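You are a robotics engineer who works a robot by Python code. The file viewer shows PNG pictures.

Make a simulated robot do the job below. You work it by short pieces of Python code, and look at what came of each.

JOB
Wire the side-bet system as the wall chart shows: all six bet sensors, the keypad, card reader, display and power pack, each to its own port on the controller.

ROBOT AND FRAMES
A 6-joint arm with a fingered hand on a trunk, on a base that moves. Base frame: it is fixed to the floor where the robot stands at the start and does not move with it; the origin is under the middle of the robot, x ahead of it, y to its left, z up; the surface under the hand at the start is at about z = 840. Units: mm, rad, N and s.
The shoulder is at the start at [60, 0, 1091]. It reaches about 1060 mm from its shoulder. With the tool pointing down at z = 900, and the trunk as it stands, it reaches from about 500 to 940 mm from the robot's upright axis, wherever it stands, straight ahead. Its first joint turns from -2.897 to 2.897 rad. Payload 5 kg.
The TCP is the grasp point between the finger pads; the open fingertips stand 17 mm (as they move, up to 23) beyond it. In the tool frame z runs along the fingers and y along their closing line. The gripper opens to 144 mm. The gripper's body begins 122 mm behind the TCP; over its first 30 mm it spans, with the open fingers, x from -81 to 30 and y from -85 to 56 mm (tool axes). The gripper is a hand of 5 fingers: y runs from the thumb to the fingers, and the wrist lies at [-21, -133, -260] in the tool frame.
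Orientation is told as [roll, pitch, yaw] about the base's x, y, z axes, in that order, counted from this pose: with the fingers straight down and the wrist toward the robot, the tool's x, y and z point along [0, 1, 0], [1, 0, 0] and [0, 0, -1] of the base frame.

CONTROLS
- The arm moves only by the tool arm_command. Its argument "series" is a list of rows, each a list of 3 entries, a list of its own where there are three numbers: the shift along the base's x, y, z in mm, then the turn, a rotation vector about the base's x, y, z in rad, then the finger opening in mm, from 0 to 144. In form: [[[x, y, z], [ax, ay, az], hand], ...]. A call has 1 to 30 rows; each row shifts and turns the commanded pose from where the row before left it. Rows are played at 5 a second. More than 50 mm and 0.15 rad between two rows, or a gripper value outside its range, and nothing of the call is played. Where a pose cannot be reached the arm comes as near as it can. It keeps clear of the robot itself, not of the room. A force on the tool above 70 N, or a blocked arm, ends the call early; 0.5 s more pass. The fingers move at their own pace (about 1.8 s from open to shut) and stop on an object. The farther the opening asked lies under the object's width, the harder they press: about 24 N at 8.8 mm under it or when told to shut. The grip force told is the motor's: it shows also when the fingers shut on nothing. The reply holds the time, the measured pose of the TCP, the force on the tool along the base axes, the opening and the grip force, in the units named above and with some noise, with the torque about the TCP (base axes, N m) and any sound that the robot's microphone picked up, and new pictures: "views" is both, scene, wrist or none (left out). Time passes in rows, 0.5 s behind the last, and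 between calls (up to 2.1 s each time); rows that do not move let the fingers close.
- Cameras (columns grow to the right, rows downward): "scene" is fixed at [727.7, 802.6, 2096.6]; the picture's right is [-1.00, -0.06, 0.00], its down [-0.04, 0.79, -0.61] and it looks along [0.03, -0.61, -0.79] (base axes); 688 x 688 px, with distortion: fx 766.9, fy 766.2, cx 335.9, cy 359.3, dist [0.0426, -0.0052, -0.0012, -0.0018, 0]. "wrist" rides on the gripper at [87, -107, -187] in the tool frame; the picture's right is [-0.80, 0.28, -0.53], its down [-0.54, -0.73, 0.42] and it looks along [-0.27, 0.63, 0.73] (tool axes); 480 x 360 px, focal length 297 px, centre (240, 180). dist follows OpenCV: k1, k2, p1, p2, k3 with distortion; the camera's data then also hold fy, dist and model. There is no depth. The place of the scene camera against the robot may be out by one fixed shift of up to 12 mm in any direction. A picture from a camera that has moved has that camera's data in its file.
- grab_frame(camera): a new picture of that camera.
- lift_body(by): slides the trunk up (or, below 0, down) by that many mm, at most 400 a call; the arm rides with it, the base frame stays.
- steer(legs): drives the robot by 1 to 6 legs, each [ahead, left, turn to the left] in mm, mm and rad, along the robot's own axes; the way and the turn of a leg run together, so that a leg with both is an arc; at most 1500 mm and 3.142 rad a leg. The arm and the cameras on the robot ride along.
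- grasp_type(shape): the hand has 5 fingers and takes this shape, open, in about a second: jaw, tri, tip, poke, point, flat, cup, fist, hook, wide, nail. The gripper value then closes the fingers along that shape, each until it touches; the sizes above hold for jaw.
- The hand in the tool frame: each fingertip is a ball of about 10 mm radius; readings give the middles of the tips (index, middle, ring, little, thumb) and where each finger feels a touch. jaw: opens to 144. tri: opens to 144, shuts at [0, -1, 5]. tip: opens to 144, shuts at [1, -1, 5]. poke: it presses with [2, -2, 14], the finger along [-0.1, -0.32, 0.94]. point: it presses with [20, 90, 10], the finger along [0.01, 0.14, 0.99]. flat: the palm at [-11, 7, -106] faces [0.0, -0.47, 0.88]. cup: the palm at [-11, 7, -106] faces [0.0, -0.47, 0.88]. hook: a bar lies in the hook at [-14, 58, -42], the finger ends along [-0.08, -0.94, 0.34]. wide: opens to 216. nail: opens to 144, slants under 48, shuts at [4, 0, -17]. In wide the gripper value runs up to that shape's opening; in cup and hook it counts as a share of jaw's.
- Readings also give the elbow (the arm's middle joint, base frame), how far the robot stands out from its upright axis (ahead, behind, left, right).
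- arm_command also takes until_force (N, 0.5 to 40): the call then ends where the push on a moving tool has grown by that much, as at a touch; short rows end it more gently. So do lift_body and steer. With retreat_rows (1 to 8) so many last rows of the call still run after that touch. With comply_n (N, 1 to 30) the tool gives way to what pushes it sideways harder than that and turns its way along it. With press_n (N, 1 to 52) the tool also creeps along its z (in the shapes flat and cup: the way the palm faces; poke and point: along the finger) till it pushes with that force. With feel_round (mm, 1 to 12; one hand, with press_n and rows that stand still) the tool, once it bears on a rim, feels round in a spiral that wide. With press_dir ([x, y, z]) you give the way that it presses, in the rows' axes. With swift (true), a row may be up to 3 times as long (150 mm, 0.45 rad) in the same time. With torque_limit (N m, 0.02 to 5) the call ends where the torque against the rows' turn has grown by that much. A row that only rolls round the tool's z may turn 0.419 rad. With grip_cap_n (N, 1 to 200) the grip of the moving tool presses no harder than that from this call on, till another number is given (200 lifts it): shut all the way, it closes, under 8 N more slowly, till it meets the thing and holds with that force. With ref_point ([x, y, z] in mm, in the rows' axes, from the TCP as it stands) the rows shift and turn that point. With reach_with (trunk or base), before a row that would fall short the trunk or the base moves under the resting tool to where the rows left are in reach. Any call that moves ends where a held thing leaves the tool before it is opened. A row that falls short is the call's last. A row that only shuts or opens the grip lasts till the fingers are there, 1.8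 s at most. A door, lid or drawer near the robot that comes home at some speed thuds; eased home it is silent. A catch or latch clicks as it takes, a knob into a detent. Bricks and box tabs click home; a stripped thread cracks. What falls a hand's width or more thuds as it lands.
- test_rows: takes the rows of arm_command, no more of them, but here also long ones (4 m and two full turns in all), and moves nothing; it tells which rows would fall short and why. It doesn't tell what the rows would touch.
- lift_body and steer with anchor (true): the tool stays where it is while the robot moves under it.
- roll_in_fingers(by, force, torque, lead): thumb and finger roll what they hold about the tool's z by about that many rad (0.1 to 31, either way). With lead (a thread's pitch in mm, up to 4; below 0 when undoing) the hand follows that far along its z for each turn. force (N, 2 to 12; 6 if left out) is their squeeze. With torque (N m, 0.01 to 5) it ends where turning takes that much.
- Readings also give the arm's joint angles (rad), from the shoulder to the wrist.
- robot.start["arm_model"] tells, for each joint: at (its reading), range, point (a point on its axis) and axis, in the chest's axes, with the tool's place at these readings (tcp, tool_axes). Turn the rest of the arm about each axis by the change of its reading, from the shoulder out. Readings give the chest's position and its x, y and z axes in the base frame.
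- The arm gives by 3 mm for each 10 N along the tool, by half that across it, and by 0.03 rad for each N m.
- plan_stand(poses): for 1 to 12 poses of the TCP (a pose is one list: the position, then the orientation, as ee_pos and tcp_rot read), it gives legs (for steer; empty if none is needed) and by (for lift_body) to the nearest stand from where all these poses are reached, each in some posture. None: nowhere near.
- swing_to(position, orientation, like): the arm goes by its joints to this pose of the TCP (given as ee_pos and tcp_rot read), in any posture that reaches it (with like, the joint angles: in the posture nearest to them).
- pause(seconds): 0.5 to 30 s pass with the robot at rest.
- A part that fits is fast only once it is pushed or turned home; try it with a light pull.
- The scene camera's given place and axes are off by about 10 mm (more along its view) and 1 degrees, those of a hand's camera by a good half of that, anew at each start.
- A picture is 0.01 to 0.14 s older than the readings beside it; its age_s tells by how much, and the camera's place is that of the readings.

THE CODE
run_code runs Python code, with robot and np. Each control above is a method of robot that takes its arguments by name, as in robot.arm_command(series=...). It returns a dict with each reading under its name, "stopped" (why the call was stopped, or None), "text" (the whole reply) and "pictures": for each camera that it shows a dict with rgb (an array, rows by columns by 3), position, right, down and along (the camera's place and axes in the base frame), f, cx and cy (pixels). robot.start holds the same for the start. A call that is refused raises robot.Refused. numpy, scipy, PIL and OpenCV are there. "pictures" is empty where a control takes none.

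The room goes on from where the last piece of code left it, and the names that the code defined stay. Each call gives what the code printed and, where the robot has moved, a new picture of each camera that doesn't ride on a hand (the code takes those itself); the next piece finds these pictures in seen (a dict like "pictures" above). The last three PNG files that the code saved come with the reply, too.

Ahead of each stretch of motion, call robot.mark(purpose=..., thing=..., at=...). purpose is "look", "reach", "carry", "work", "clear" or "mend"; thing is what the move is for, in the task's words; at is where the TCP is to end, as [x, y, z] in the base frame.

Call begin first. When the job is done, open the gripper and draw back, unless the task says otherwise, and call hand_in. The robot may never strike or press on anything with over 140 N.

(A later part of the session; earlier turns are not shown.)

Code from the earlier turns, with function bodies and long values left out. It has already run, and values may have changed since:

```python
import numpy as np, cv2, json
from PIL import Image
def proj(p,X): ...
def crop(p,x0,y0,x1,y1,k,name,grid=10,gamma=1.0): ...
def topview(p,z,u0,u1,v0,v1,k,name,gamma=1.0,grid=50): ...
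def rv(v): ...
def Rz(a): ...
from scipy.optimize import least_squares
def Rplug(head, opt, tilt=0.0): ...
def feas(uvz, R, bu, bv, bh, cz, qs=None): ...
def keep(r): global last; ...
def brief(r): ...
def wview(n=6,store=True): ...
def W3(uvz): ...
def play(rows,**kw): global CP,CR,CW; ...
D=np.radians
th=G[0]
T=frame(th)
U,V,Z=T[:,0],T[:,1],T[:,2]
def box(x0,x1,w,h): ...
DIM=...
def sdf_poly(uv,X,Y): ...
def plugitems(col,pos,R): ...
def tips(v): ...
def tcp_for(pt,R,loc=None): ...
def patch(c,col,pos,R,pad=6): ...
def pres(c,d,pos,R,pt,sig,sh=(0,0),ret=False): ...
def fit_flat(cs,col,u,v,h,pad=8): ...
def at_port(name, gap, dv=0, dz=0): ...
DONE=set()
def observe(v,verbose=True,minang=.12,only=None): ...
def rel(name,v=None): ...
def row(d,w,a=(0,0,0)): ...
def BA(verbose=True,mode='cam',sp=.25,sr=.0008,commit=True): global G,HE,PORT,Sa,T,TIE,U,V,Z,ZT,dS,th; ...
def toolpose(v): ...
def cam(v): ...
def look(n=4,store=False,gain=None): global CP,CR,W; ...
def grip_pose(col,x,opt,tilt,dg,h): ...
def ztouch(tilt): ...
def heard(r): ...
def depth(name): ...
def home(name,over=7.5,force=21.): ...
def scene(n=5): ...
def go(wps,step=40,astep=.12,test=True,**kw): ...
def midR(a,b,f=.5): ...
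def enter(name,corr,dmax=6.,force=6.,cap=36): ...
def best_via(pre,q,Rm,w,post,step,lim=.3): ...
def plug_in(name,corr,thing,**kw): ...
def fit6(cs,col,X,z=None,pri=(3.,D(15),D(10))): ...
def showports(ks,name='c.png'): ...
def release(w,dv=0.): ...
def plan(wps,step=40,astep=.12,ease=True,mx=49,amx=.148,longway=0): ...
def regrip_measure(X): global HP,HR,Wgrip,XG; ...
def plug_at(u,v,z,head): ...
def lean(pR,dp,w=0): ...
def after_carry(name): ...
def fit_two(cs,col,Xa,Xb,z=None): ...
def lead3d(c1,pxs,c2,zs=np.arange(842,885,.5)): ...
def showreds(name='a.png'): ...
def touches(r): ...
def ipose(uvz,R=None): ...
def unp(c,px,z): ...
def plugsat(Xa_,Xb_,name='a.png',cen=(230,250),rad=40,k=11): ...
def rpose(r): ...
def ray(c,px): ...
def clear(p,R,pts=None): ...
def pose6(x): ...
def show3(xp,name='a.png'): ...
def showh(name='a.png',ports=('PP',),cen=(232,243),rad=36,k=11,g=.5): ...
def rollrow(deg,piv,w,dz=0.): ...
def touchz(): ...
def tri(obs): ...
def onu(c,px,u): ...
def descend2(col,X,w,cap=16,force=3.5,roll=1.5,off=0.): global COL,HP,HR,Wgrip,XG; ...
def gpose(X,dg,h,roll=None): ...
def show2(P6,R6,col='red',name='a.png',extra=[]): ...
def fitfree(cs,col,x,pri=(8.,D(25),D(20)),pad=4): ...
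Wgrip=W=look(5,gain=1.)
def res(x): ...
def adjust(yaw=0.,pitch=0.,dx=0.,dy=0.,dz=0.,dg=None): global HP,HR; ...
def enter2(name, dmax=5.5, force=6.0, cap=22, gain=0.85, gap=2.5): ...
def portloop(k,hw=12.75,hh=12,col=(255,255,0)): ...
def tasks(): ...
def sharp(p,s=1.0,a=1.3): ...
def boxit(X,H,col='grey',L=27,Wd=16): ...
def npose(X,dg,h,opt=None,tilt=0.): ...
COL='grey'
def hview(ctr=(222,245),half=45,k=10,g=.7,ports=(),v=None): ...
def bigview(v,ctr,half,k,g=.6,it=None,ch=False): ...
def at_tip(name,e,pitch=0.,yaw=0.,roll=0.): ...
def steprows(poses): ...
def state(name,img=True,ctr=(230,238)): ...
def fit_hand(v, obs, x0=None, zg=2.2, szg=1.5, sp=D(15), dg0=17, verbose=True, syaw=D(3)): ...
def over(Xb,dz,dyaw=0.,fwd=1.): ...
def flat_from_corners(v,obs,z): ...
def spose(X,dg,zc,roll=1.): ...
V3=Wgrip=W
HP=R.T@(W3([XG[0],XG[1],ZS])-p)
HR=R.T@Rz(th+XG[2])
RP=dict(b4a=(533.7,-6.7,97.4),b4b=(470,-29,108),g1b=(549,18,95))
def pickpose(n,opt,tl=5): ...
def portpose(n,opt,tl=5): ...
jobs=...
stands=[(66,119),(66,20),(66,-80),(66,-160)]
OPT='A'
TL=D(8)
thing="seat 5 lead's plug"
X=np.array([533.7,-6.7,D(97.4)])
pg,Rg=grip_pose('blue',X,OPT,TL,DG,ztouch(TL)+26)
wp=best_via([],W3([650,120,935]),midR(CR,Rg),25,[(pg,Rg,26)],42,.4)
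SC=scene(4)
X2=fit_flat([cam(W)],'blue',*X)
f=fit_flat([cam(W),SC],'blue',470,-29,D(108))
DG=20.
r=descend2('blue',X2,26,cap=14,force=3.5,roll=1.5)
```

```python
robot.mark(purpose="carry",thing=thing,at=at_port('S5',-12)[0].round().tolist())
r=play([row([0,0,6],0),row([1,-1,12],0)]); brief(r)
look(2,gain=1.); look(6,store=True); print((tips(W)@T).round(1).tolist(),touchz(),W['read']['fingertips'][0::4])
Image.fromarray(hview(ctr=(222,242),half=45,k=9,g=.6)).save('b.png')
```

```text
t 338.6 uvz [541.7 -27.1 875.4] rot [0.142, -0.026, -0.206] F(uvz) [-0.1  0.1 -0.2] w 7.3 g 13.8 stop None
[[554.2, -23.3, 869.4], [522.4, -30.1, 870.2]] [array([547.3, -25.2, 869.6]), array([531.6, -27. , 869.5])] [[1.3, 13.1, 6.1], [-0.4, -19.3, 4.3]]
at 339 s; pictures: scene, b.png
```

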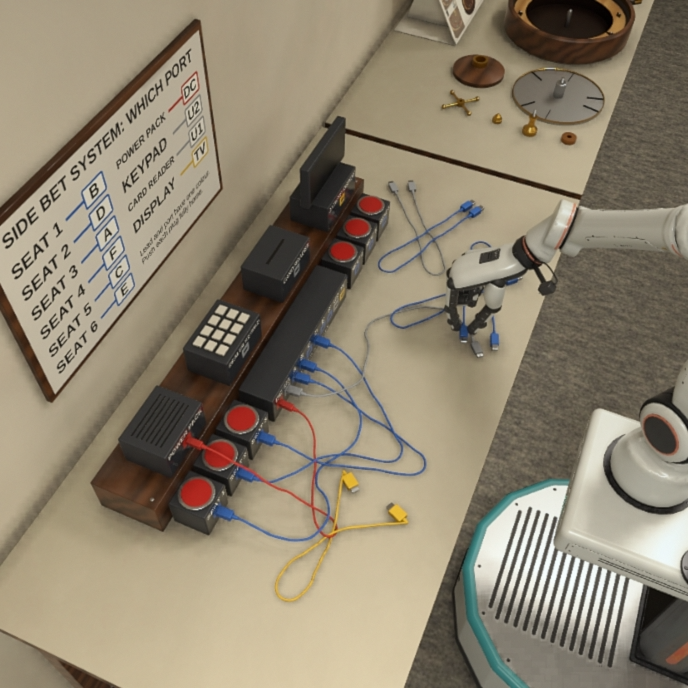

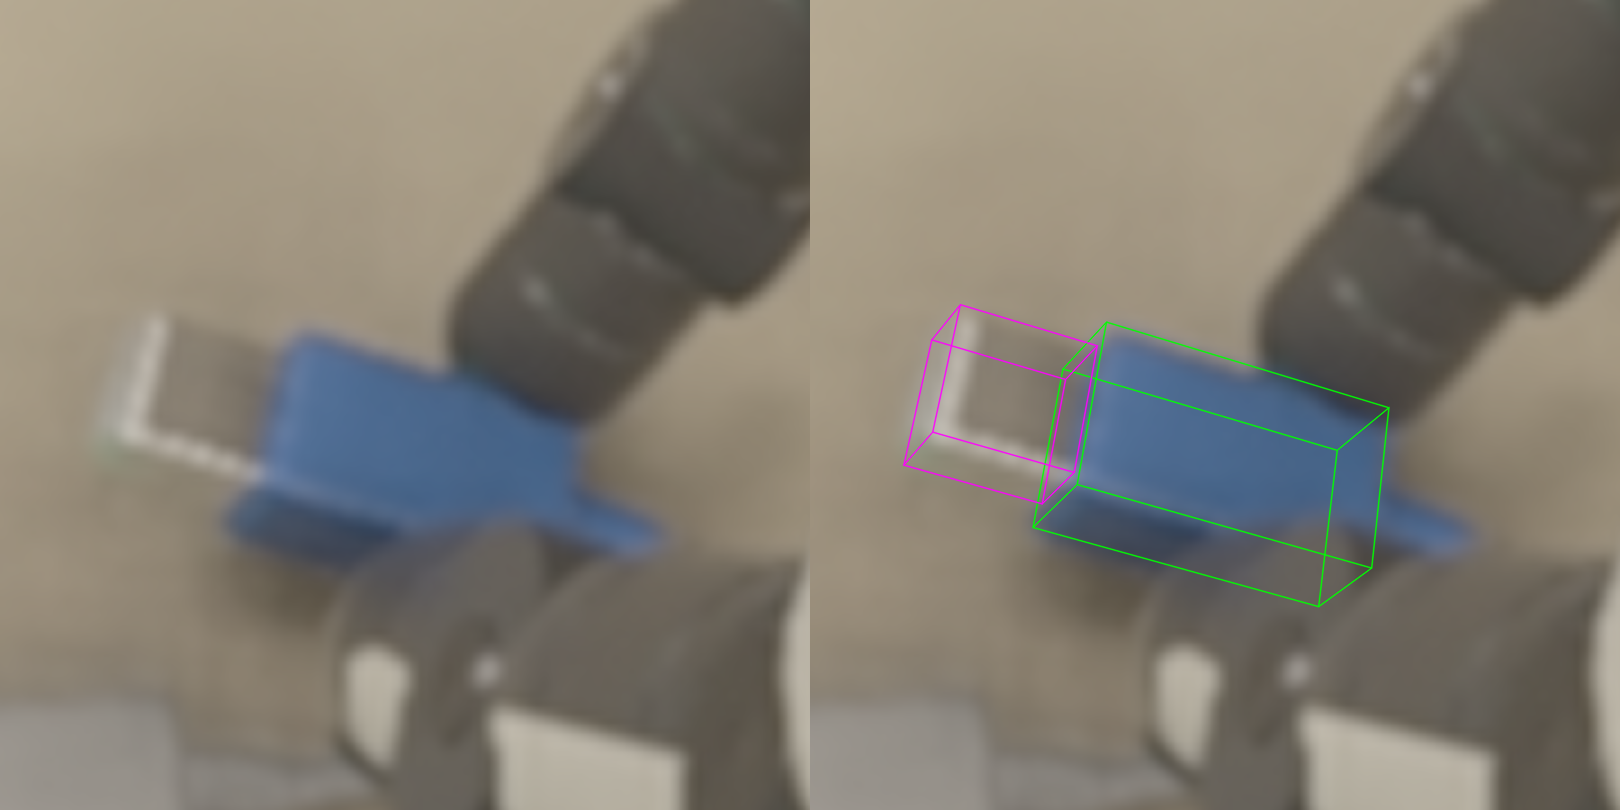

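```python
def refit(v=None,sy=D(12),sp=D(2.5),verbose=True):
    # pose of the held plug from its colour, starting from the last known one; it turns about the pinch
    global HP,HR
    v=v or W; c=cam(v); p,R=toolpose(v); d=DIM[COL]; f=np.array(v['read']['fingertips'])[[0,4]].mean(0)
    g=HP+HR[:,0]*((f-HP)@HR[:,0])+HR[:,2]*((f-HP)@HR[:,2]); loc=HR.T@(HP-g)
    def pose(x): Q=HR@Rz(x[0])@rv([0,x[1],0]); return g+HR@x[2:5]+Q@loc,Q
    x=np.zeros(5)
    for it in range(2):
        P,Q=pose(x); pt=patch(c,COL,p+R@P,R@Q,5)
        X_,Y_,f_,ok=pt; ok=ok&~occl(c,X_,Y_); pt=(X_,Y_,f_,ok)
        s=least_squares(lambda x:np.r_[pres(c,d,p+R@pose(x)[0],R@pose(x)[1],pt,1.45),.2*x/np.array([sy,sp,2.,1.,.5])],x,x_scale=[.03,.03,1,1,1],loss='soft_l1',f_scale=.1); x=s.x
    if verbose: print('refit yaw,pitch',np.degrees(x[:2]).round(1),'d',x[2:].round(1))
    return pose(x)
def occl(c,X,Y):
    # pixels hidden by the top edge of the lower boxes, or showing plugs that are already in
    m=np.zeros(X.shape,bool)
    if c['position']@U>799.6 and (CP@T)[2]<915:
        a,b=proj(c,np.array([W3([799.6,(CP@T)[1]+60,911]),W3([799.6,(CP@T)[1]-60,911])])); q=proj(c,W3([850,(CP@T)[1],911])); n=np.array([-(b-a)[1],(b-a)[0]]); n/=np.linalg.norm(n); n*=np.sign((q-a)@n)
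        m|=((X-a[0])*n[0]+(Y-a[1])*n[1])>-2.5
    for k in DONE:
        if k in PORT and np.linalg.norm(PORT[k]-CP)<90:
            m|=sdf_poly(proj(c,box(-42,0,17,13)@Rz(th).T+PORT[k]),X,Y)<1.5
    return m
P_,Q_=refit(Wgrip); P_,Q_=refit(W)
pe,Re=at_port('S5',6); pm,Rm=at_port('S5',30,dz=8)
wp=best_via([],W3([640,-100,908]),midR(CR,Re),0,[(pm,Rm,0),(pe,Re,0)],32,.36)
r=go(wp,32); print(r.get('touch'),r['fingertips'][0::4],r['joint angles'])
look(2,gain=1.); look(6,store=True); rel('S5',W); observe(W); P_,Q_=refit(W)
i0=hview(ctr=(222,242),half=45,k=9,g=.6); HP0,HR0=HP,HR; HP,HR=P_,Q_; rel('S5',W)
Image.fromarray(np.vstack([i0,hview(ctr=(222,242),half=45,k=9,g=.6)])).save('b.png')
```

```text
refit yaw,pitch [-3.3  7.1] d [0.8 0.8 1.8]
refit yaw,pitch [-5.  6.] d [0.6 1.3 0.8]
via (20, 10, 6) jump 0.3 end q [ 0.23  0.6   0.    1.39 -1.13  1.32  1.55]
t 343.6 uvz [ 756.3 -166.5  884.8] rot [0.134, -0.028, -2.117] F(uvz) [0.4 0.3 0.4] w 7.3 g 14.4 stop None
[[0.1, 6.0, 6.0], None, None, None, [1.7, -10.8, 4.9]] [[1.3, 13.1, 6.1], [-0.4, -19.3, 4.3]] [0.227, 0.59, 0.0, 1.408, -1.129, 1.314, 1.55]
tip-port uvz [-7.67  0.09 -1.03] roll,pitch,yaw [-0.04  0.44  0.38]
b5 [ 1.8  0.1 25.3] 0.08 | b6 [ 1.9 -0.6 25.2] 0.05 | DP [ 4.1 -2.4  2.5] 0.07 X
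refit yaw,pitch [ 49.5 -58.6] d [ 7.5 -1.9 15. ]
tip-port uvz [-18.29  16.1   46.32] roll,pitch,yaw [ 25.55 -54.31  45.2 ]
at 344 s; pictures: scene, b.png
```

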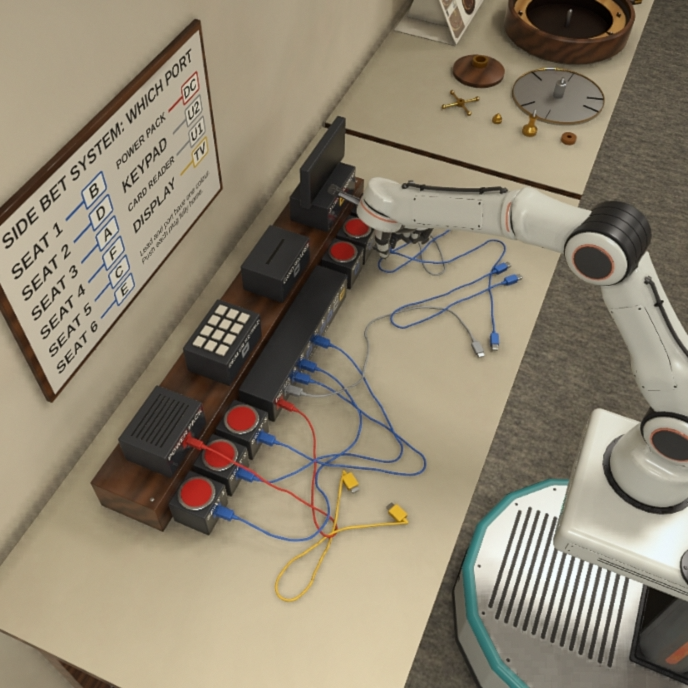

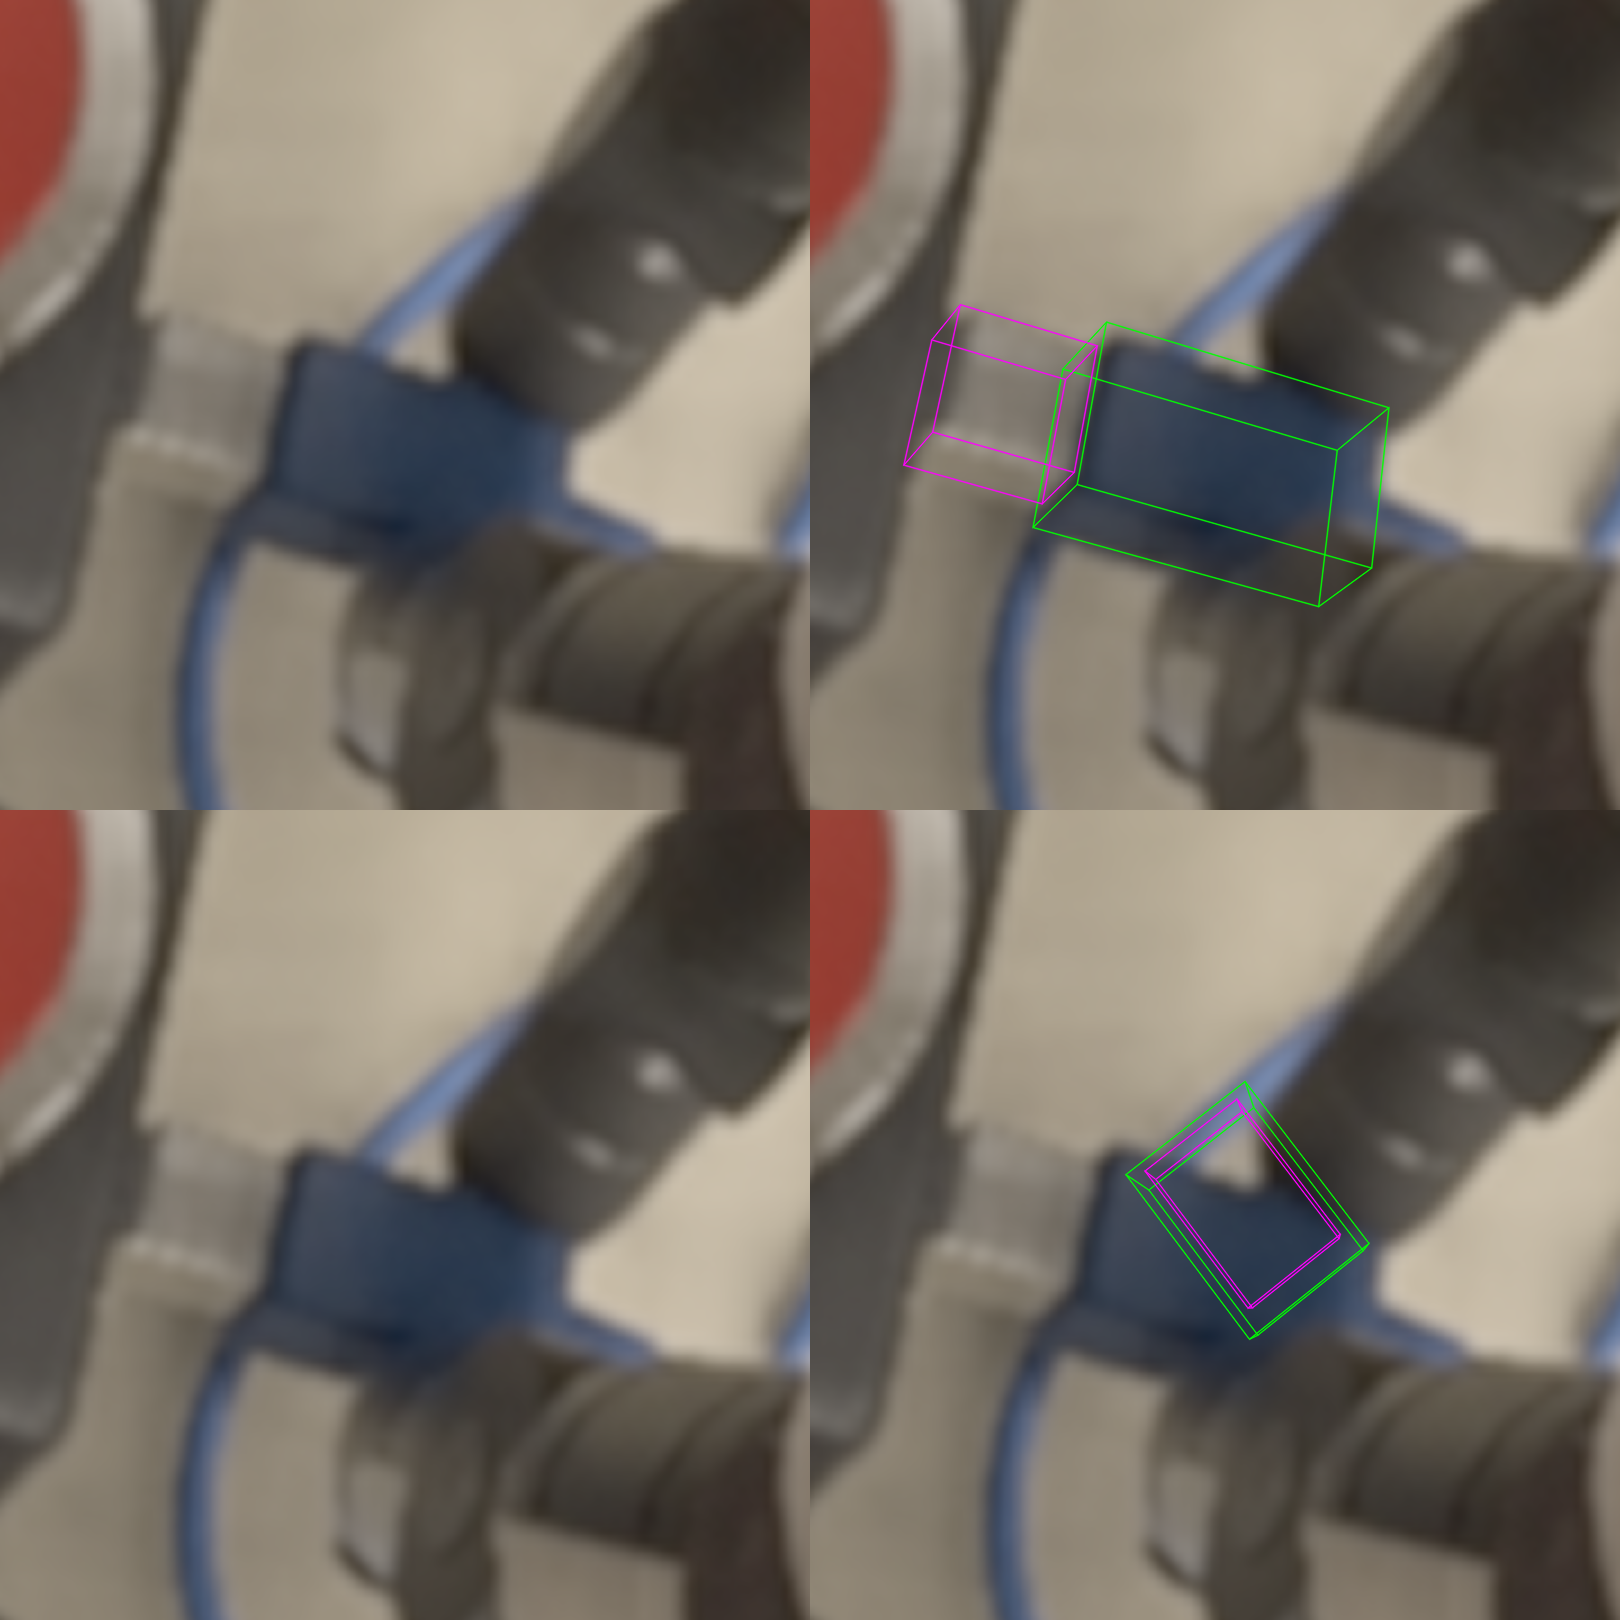

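```python
HP,HR=HP0,HR0; adjust(dy=.5,yaw=-.5,dg=21); e=rel('S5',W)
robot.mark(purpose="work",thing=thing,at=at_port('S5',-12.5)[0].round().tolist())
r,e=enter('S5',(-.8*e[1],-.85*e[2]),dmax=6.,force=6.5,cap=20)
if not r['stopped'] and e[0]>2.5:
    r,e=home('S5')
    if heard(r): DONE.add('S5')
state('S5',ctr=(222,242))
```

```text
tip-port uvz [-7.68  0.29 -1.03] roll,pitch,yaw [-0.05  0.44 -0.12]
t 345.1 uvz [ 764.  -166.4  887.4] rot [0.132, -0.024, -2.123] F(uvz) [-0.7  0.5  0.3] w 6.5 g 19.7 stop stopped in row 5: the force on the tool changed by as much as was asked; the commanded pose now lies on the row's line, as far along as the tool got
depth [ 0.  -0.4  0.6] []
tip-port uvz [-0.48  0.38  0.6 ] roll,pitch,yaw [ 0.2   0.49 -0.44]
[] [[771.6, -177.6, 882.7], [763.6, -152.1, 883.7]] [[7.8, 7.8, 5.6], [1.1, -7.2, 4.4]] [9.3, 9.9, 5.7] [-3.2, -13.6, 2.5]
at 346 s; pictures: scene, b.png
```

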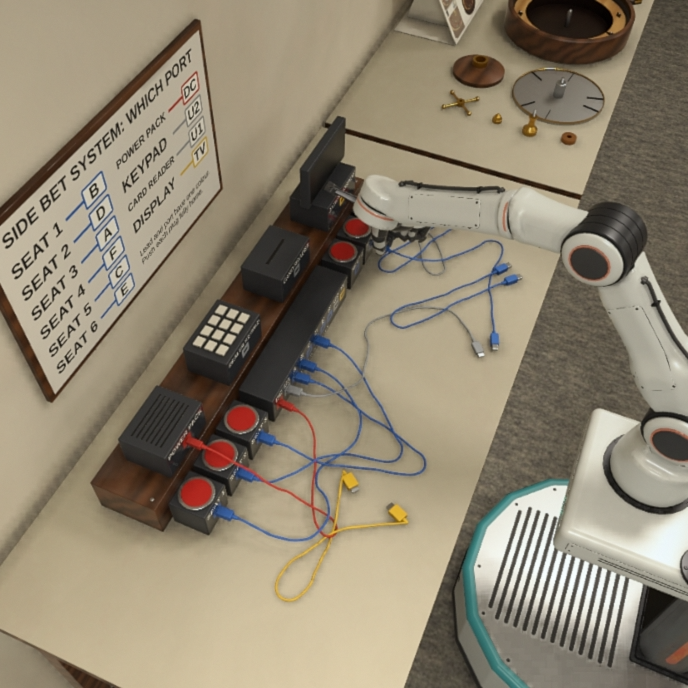

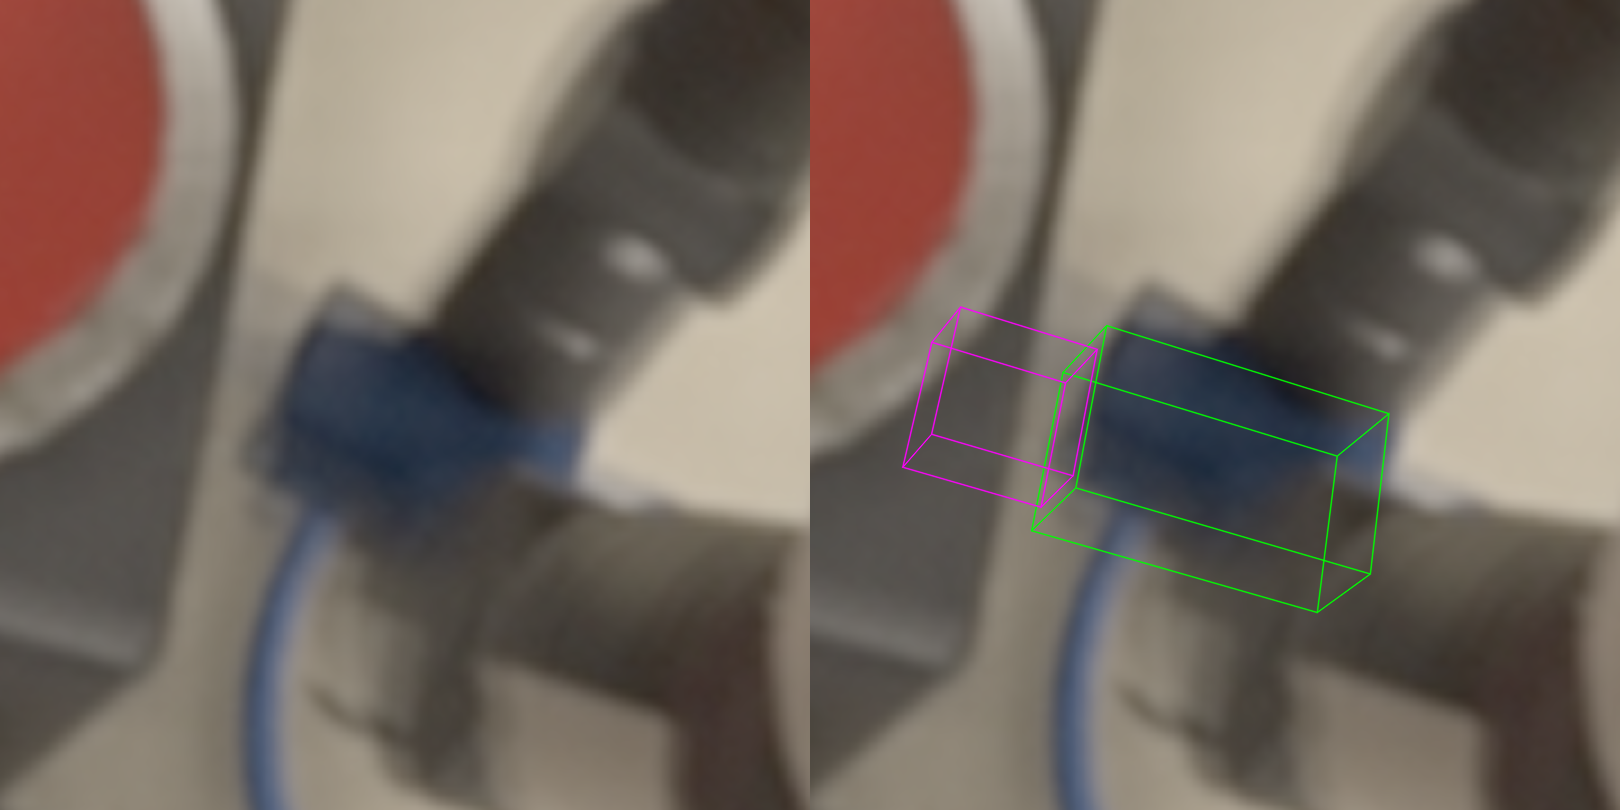

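```python
look(4,gain=1.,store=True); print(W['read']['fingertips'][0::4],W['read'].get('touch'),W['read']['gripper_width'],heard(W['read']) if 'text' in W['read'] else '')
crop(W,60,60,420,360,4,'a.png',20,.6); SC=scene(4); crop(SC,330,190,540,370,6,'b.png',20,.8);
```

```text
[[9.3, 9.9, 5.7], [-3.2, -13.6, 2.5]] [[7.8, 7.8, 5.6], None, None, None, [1.1, -7.2, 4.4]] 6.5 []
at 349 s; pictures: a.png, b.png
```

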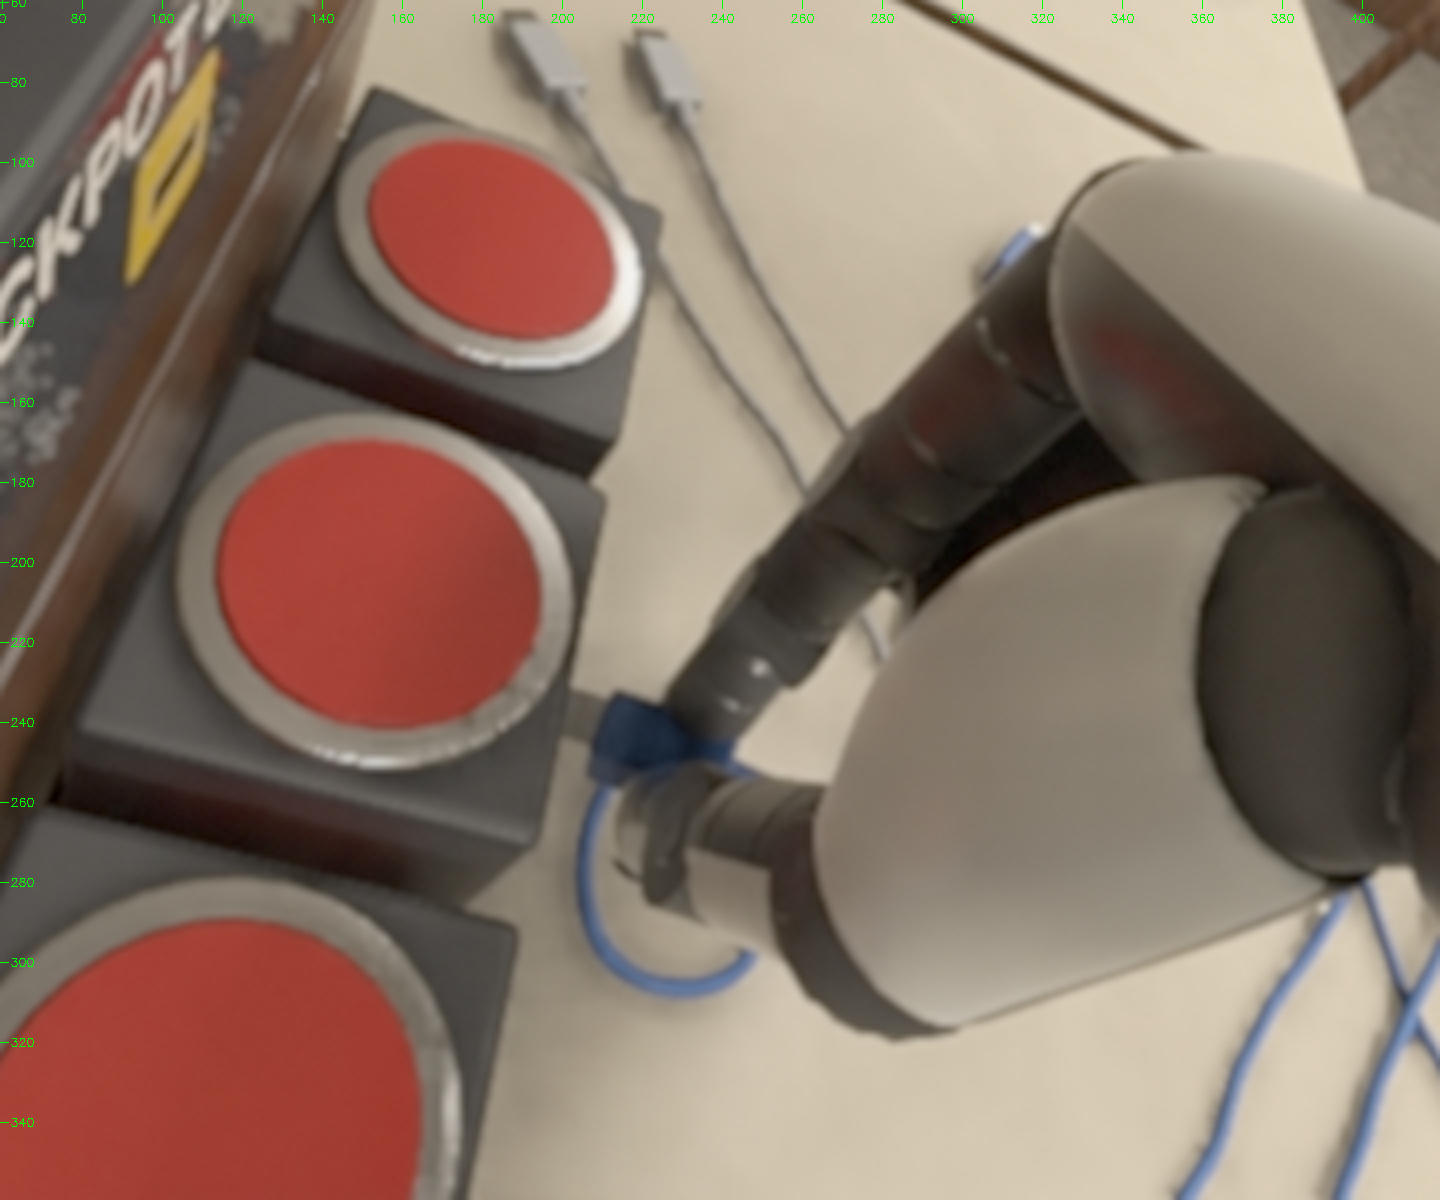

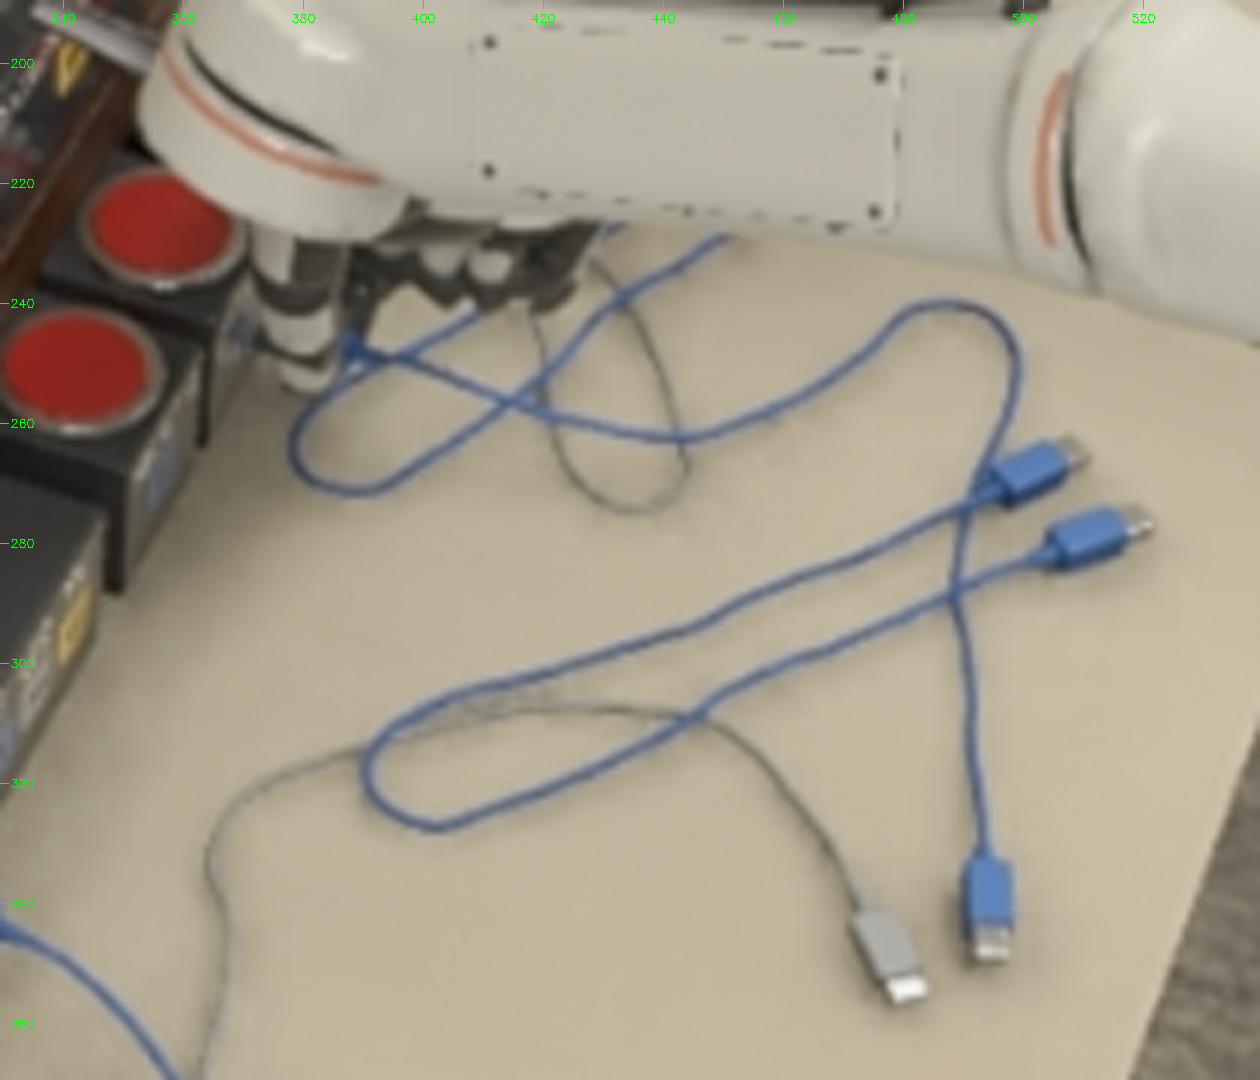

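```python
r=keep(robot.pause(seconds=.5)); brief(r); print(r['fingertips'][0::4],r.get('touch'))
look(8,gain=1.,store=True); print((tips(W)@T).round(1).tolist(),touchz())
it=plugitems('blue',PORT['S5']-U*12.5,Rz(th))
Image.fromarray(np.hstack([bigview(W,(222,244),32,14,g=.5),bigview(W,(222,244),32,14,g=.5,it=it)])).save('a.png')
SC=scene(10); crop(SC,360,225,410,275,20,'b.png',5,.7);
```

```text
t 352.0 uvz [ 763.2 -165.1  886. ] rot [0.132, -0.024, -2.123] F(uvz) [-0.6  0.2 -0.2] w 5.4 g 19.8 stop None
[[3.0, 11.1, 6.5], [-1.4, -15.6, 3.7]] [[2.0, 7.7, 6.7], None, None, None, [-1.5, -8.4, 4.6]]
[[765.0, -177.0, 880.4], [765.6, -149.9, 882.0]] [array([ 764.7, -173.5,  880. ]), array([ 764.2, -157. ,  881.3])]
at 354 s; pictures: scene, a.png, b.png
```

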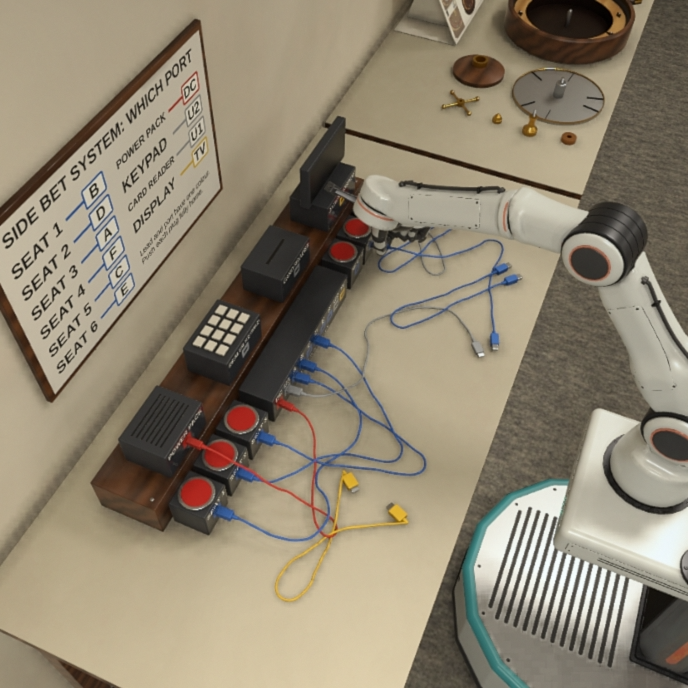

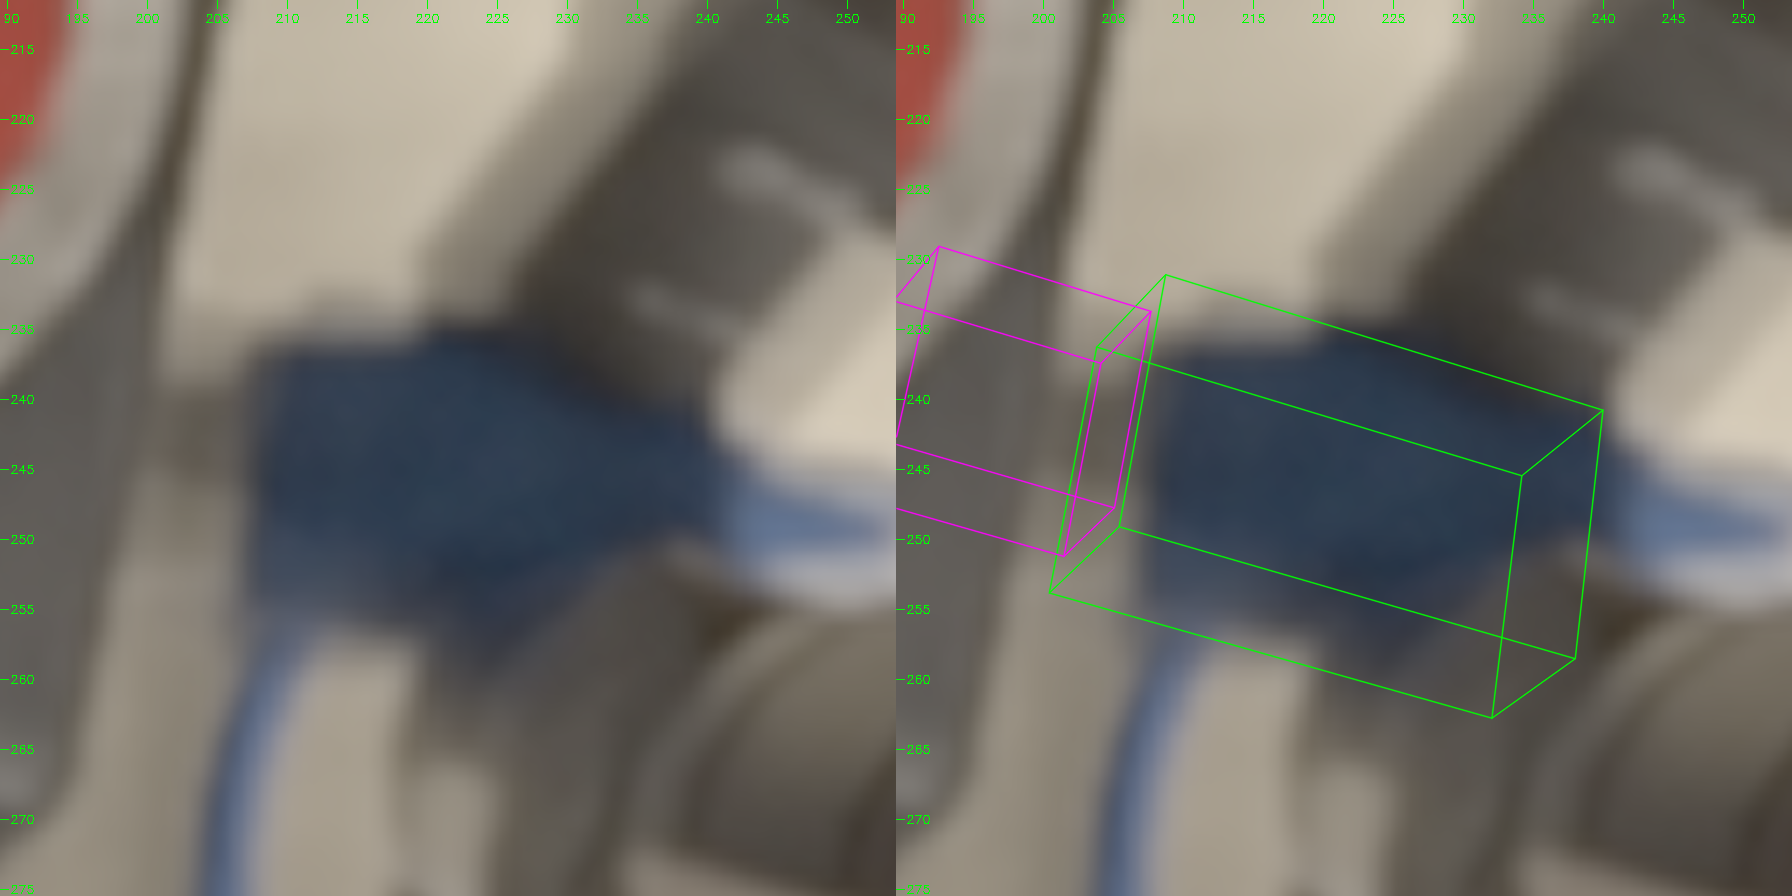

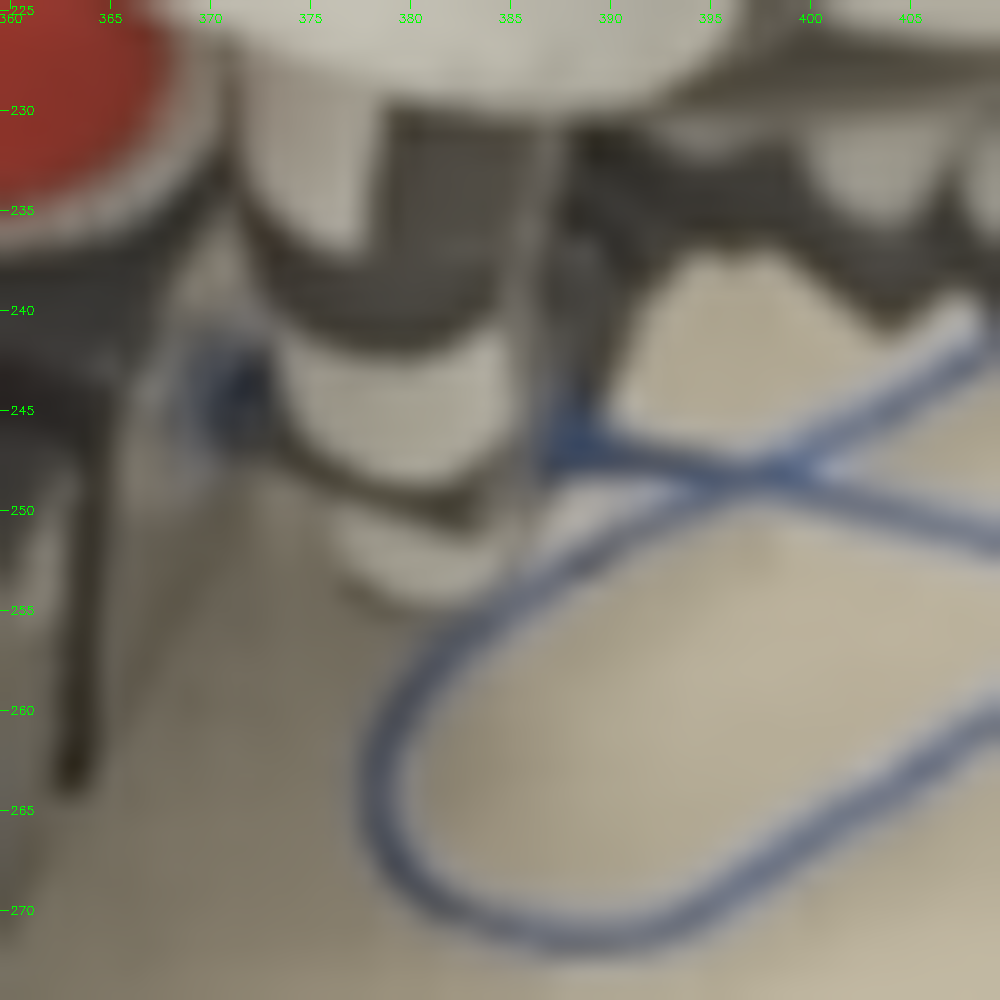

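```python
robot.mark(purpose="mend",thing="seat 5 lead's plug, rolled in the pinch",at=(CP-U*25).round().tolist())
r=play([row([-6,0,0],0),row([-12,0,0],0),row([-8,0,0],0)],grip_cap_n=9); brief(r); print(r['fingertips'][0::4],r.get('touch'))
look(2,gain=1.); look(8,store=True); print((tips(W)@T).round(1).tolist(),touchz()); observe(W)
Image.fromarray(np.hstack([bigview(W,(220,244),34,13,g=.5),bigview(W,(220,244),34,13,ch=True)])).save('a.png'); crop(W,0,0,480,360,3,'b.png',20,.7);
```

```text
t 355.9 uvz [ 736.9 -165.4  887.2] rot [0.132, -0.024, -2.123] F(uvz) [-1.4  0.7  1.1] w 8.4 g 8.8 stop None
[[1.7, 12.6, 6.3], [3.5, -17.0, 3.1]] [[1.6, 7.5, 5.3], None, None, None, [3.2, -7.9, 3.9]]
[[737.1, -178.6, 881.7], [744.2, -149.7, 884.4]] [array([ 737.9, -173.5,  882.5]), array([ 742.2, -158.6,  883.8])]
b5 [ 1.4 -0.3 25.4] 0.04 | b6 [ 1.5 -0.5 25.3] 0.04 | DP [ 3.7 -2.6  2.5] 0.09
at 357 s; pictures: scene, a.png, b.png
```

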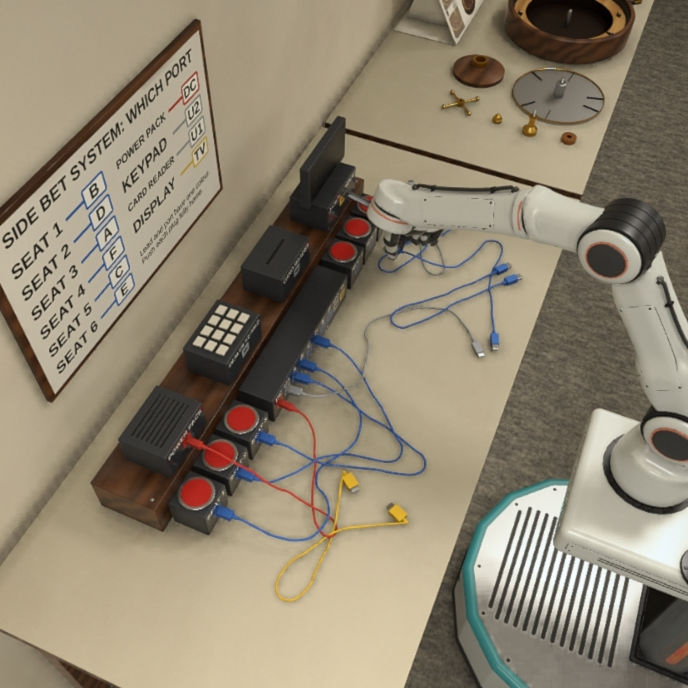

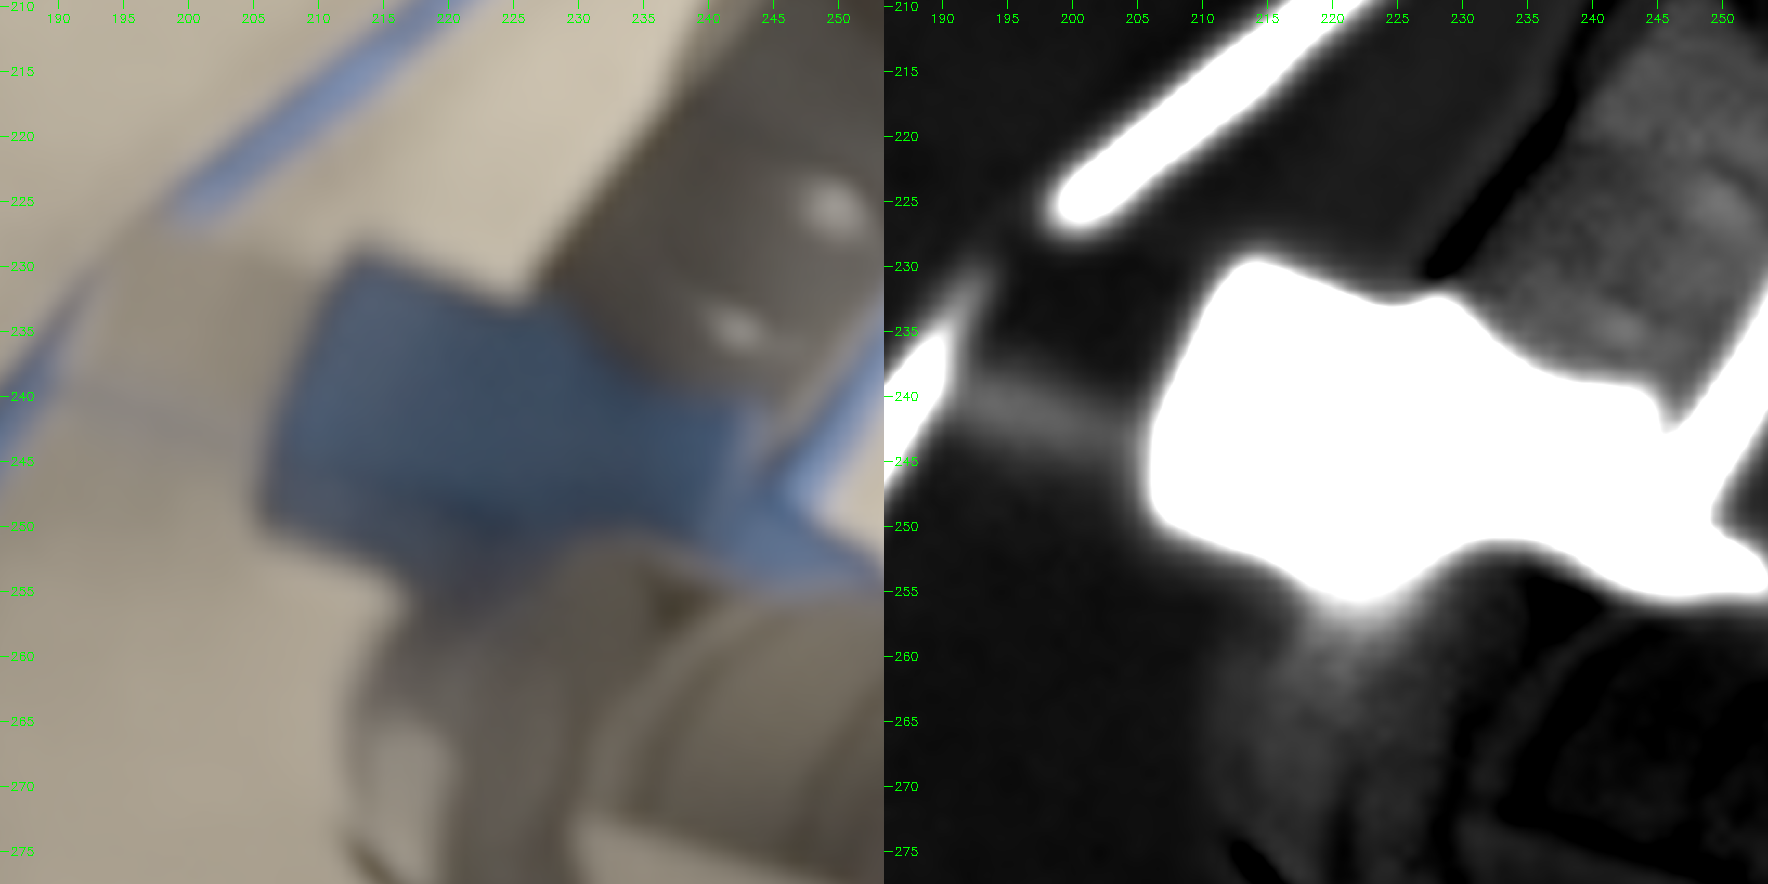

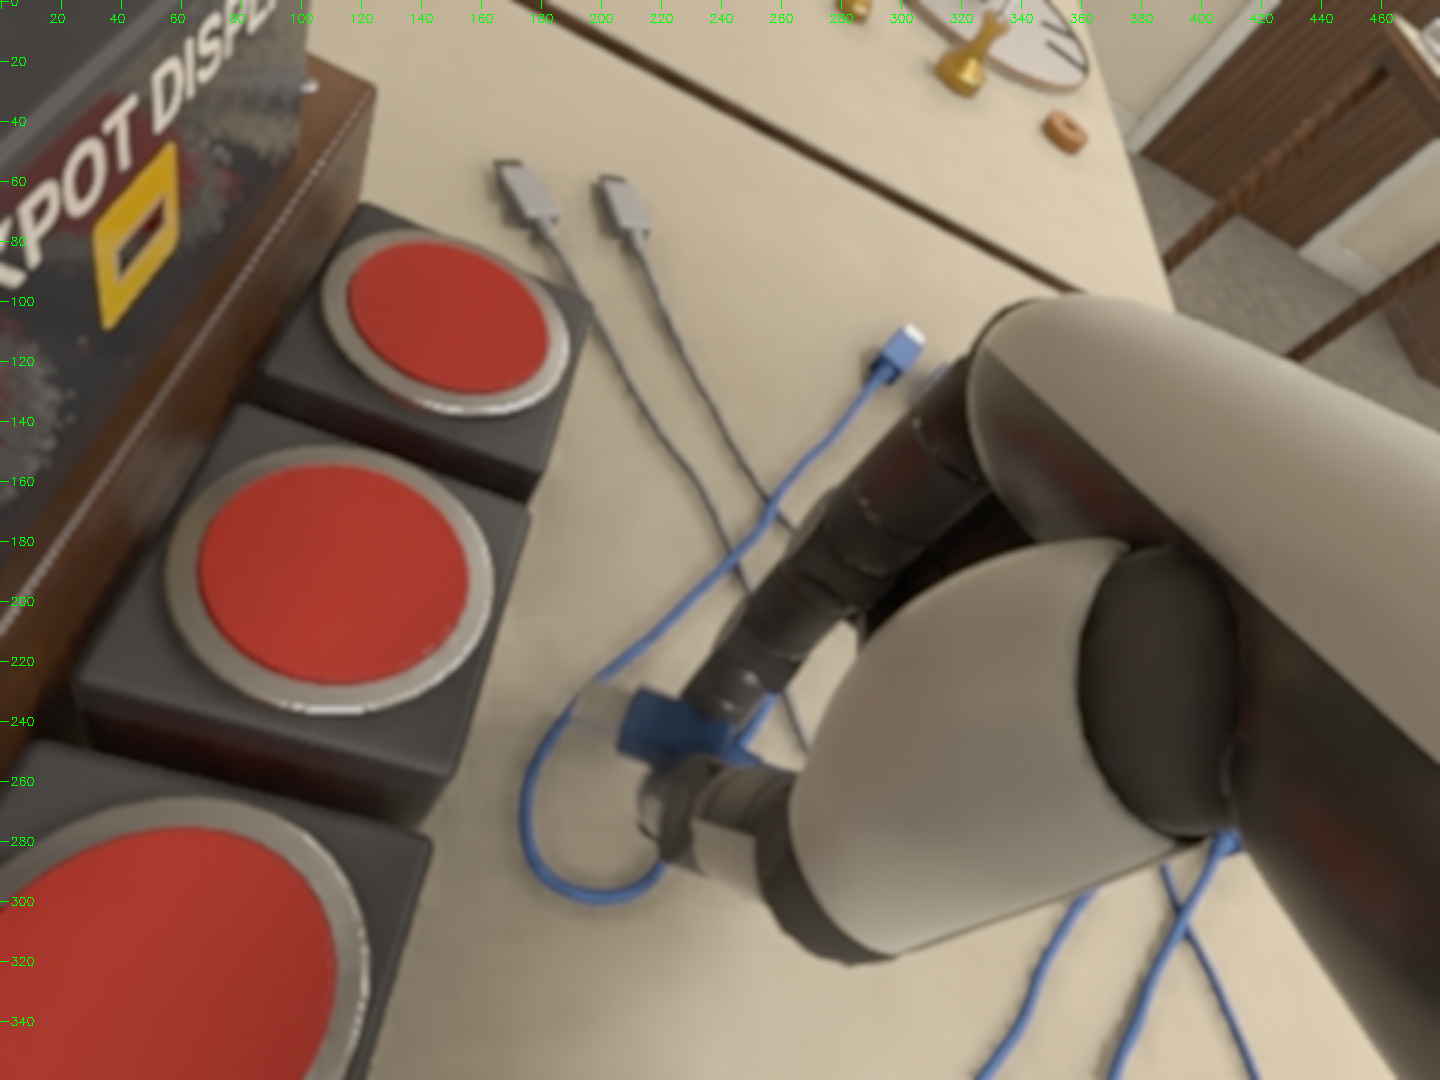

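```python
fr=[wview(1,False) for i in range(6)]
ims=[bigview(v,(222,246),32,8,g=.5) for v in fr]
Image.fromarray(np.vstack([np.hstack(ims[:3]),np.hstack(ims[3:])])).save('a.png')
```

```text
at 360 s; pictures: a.png
```

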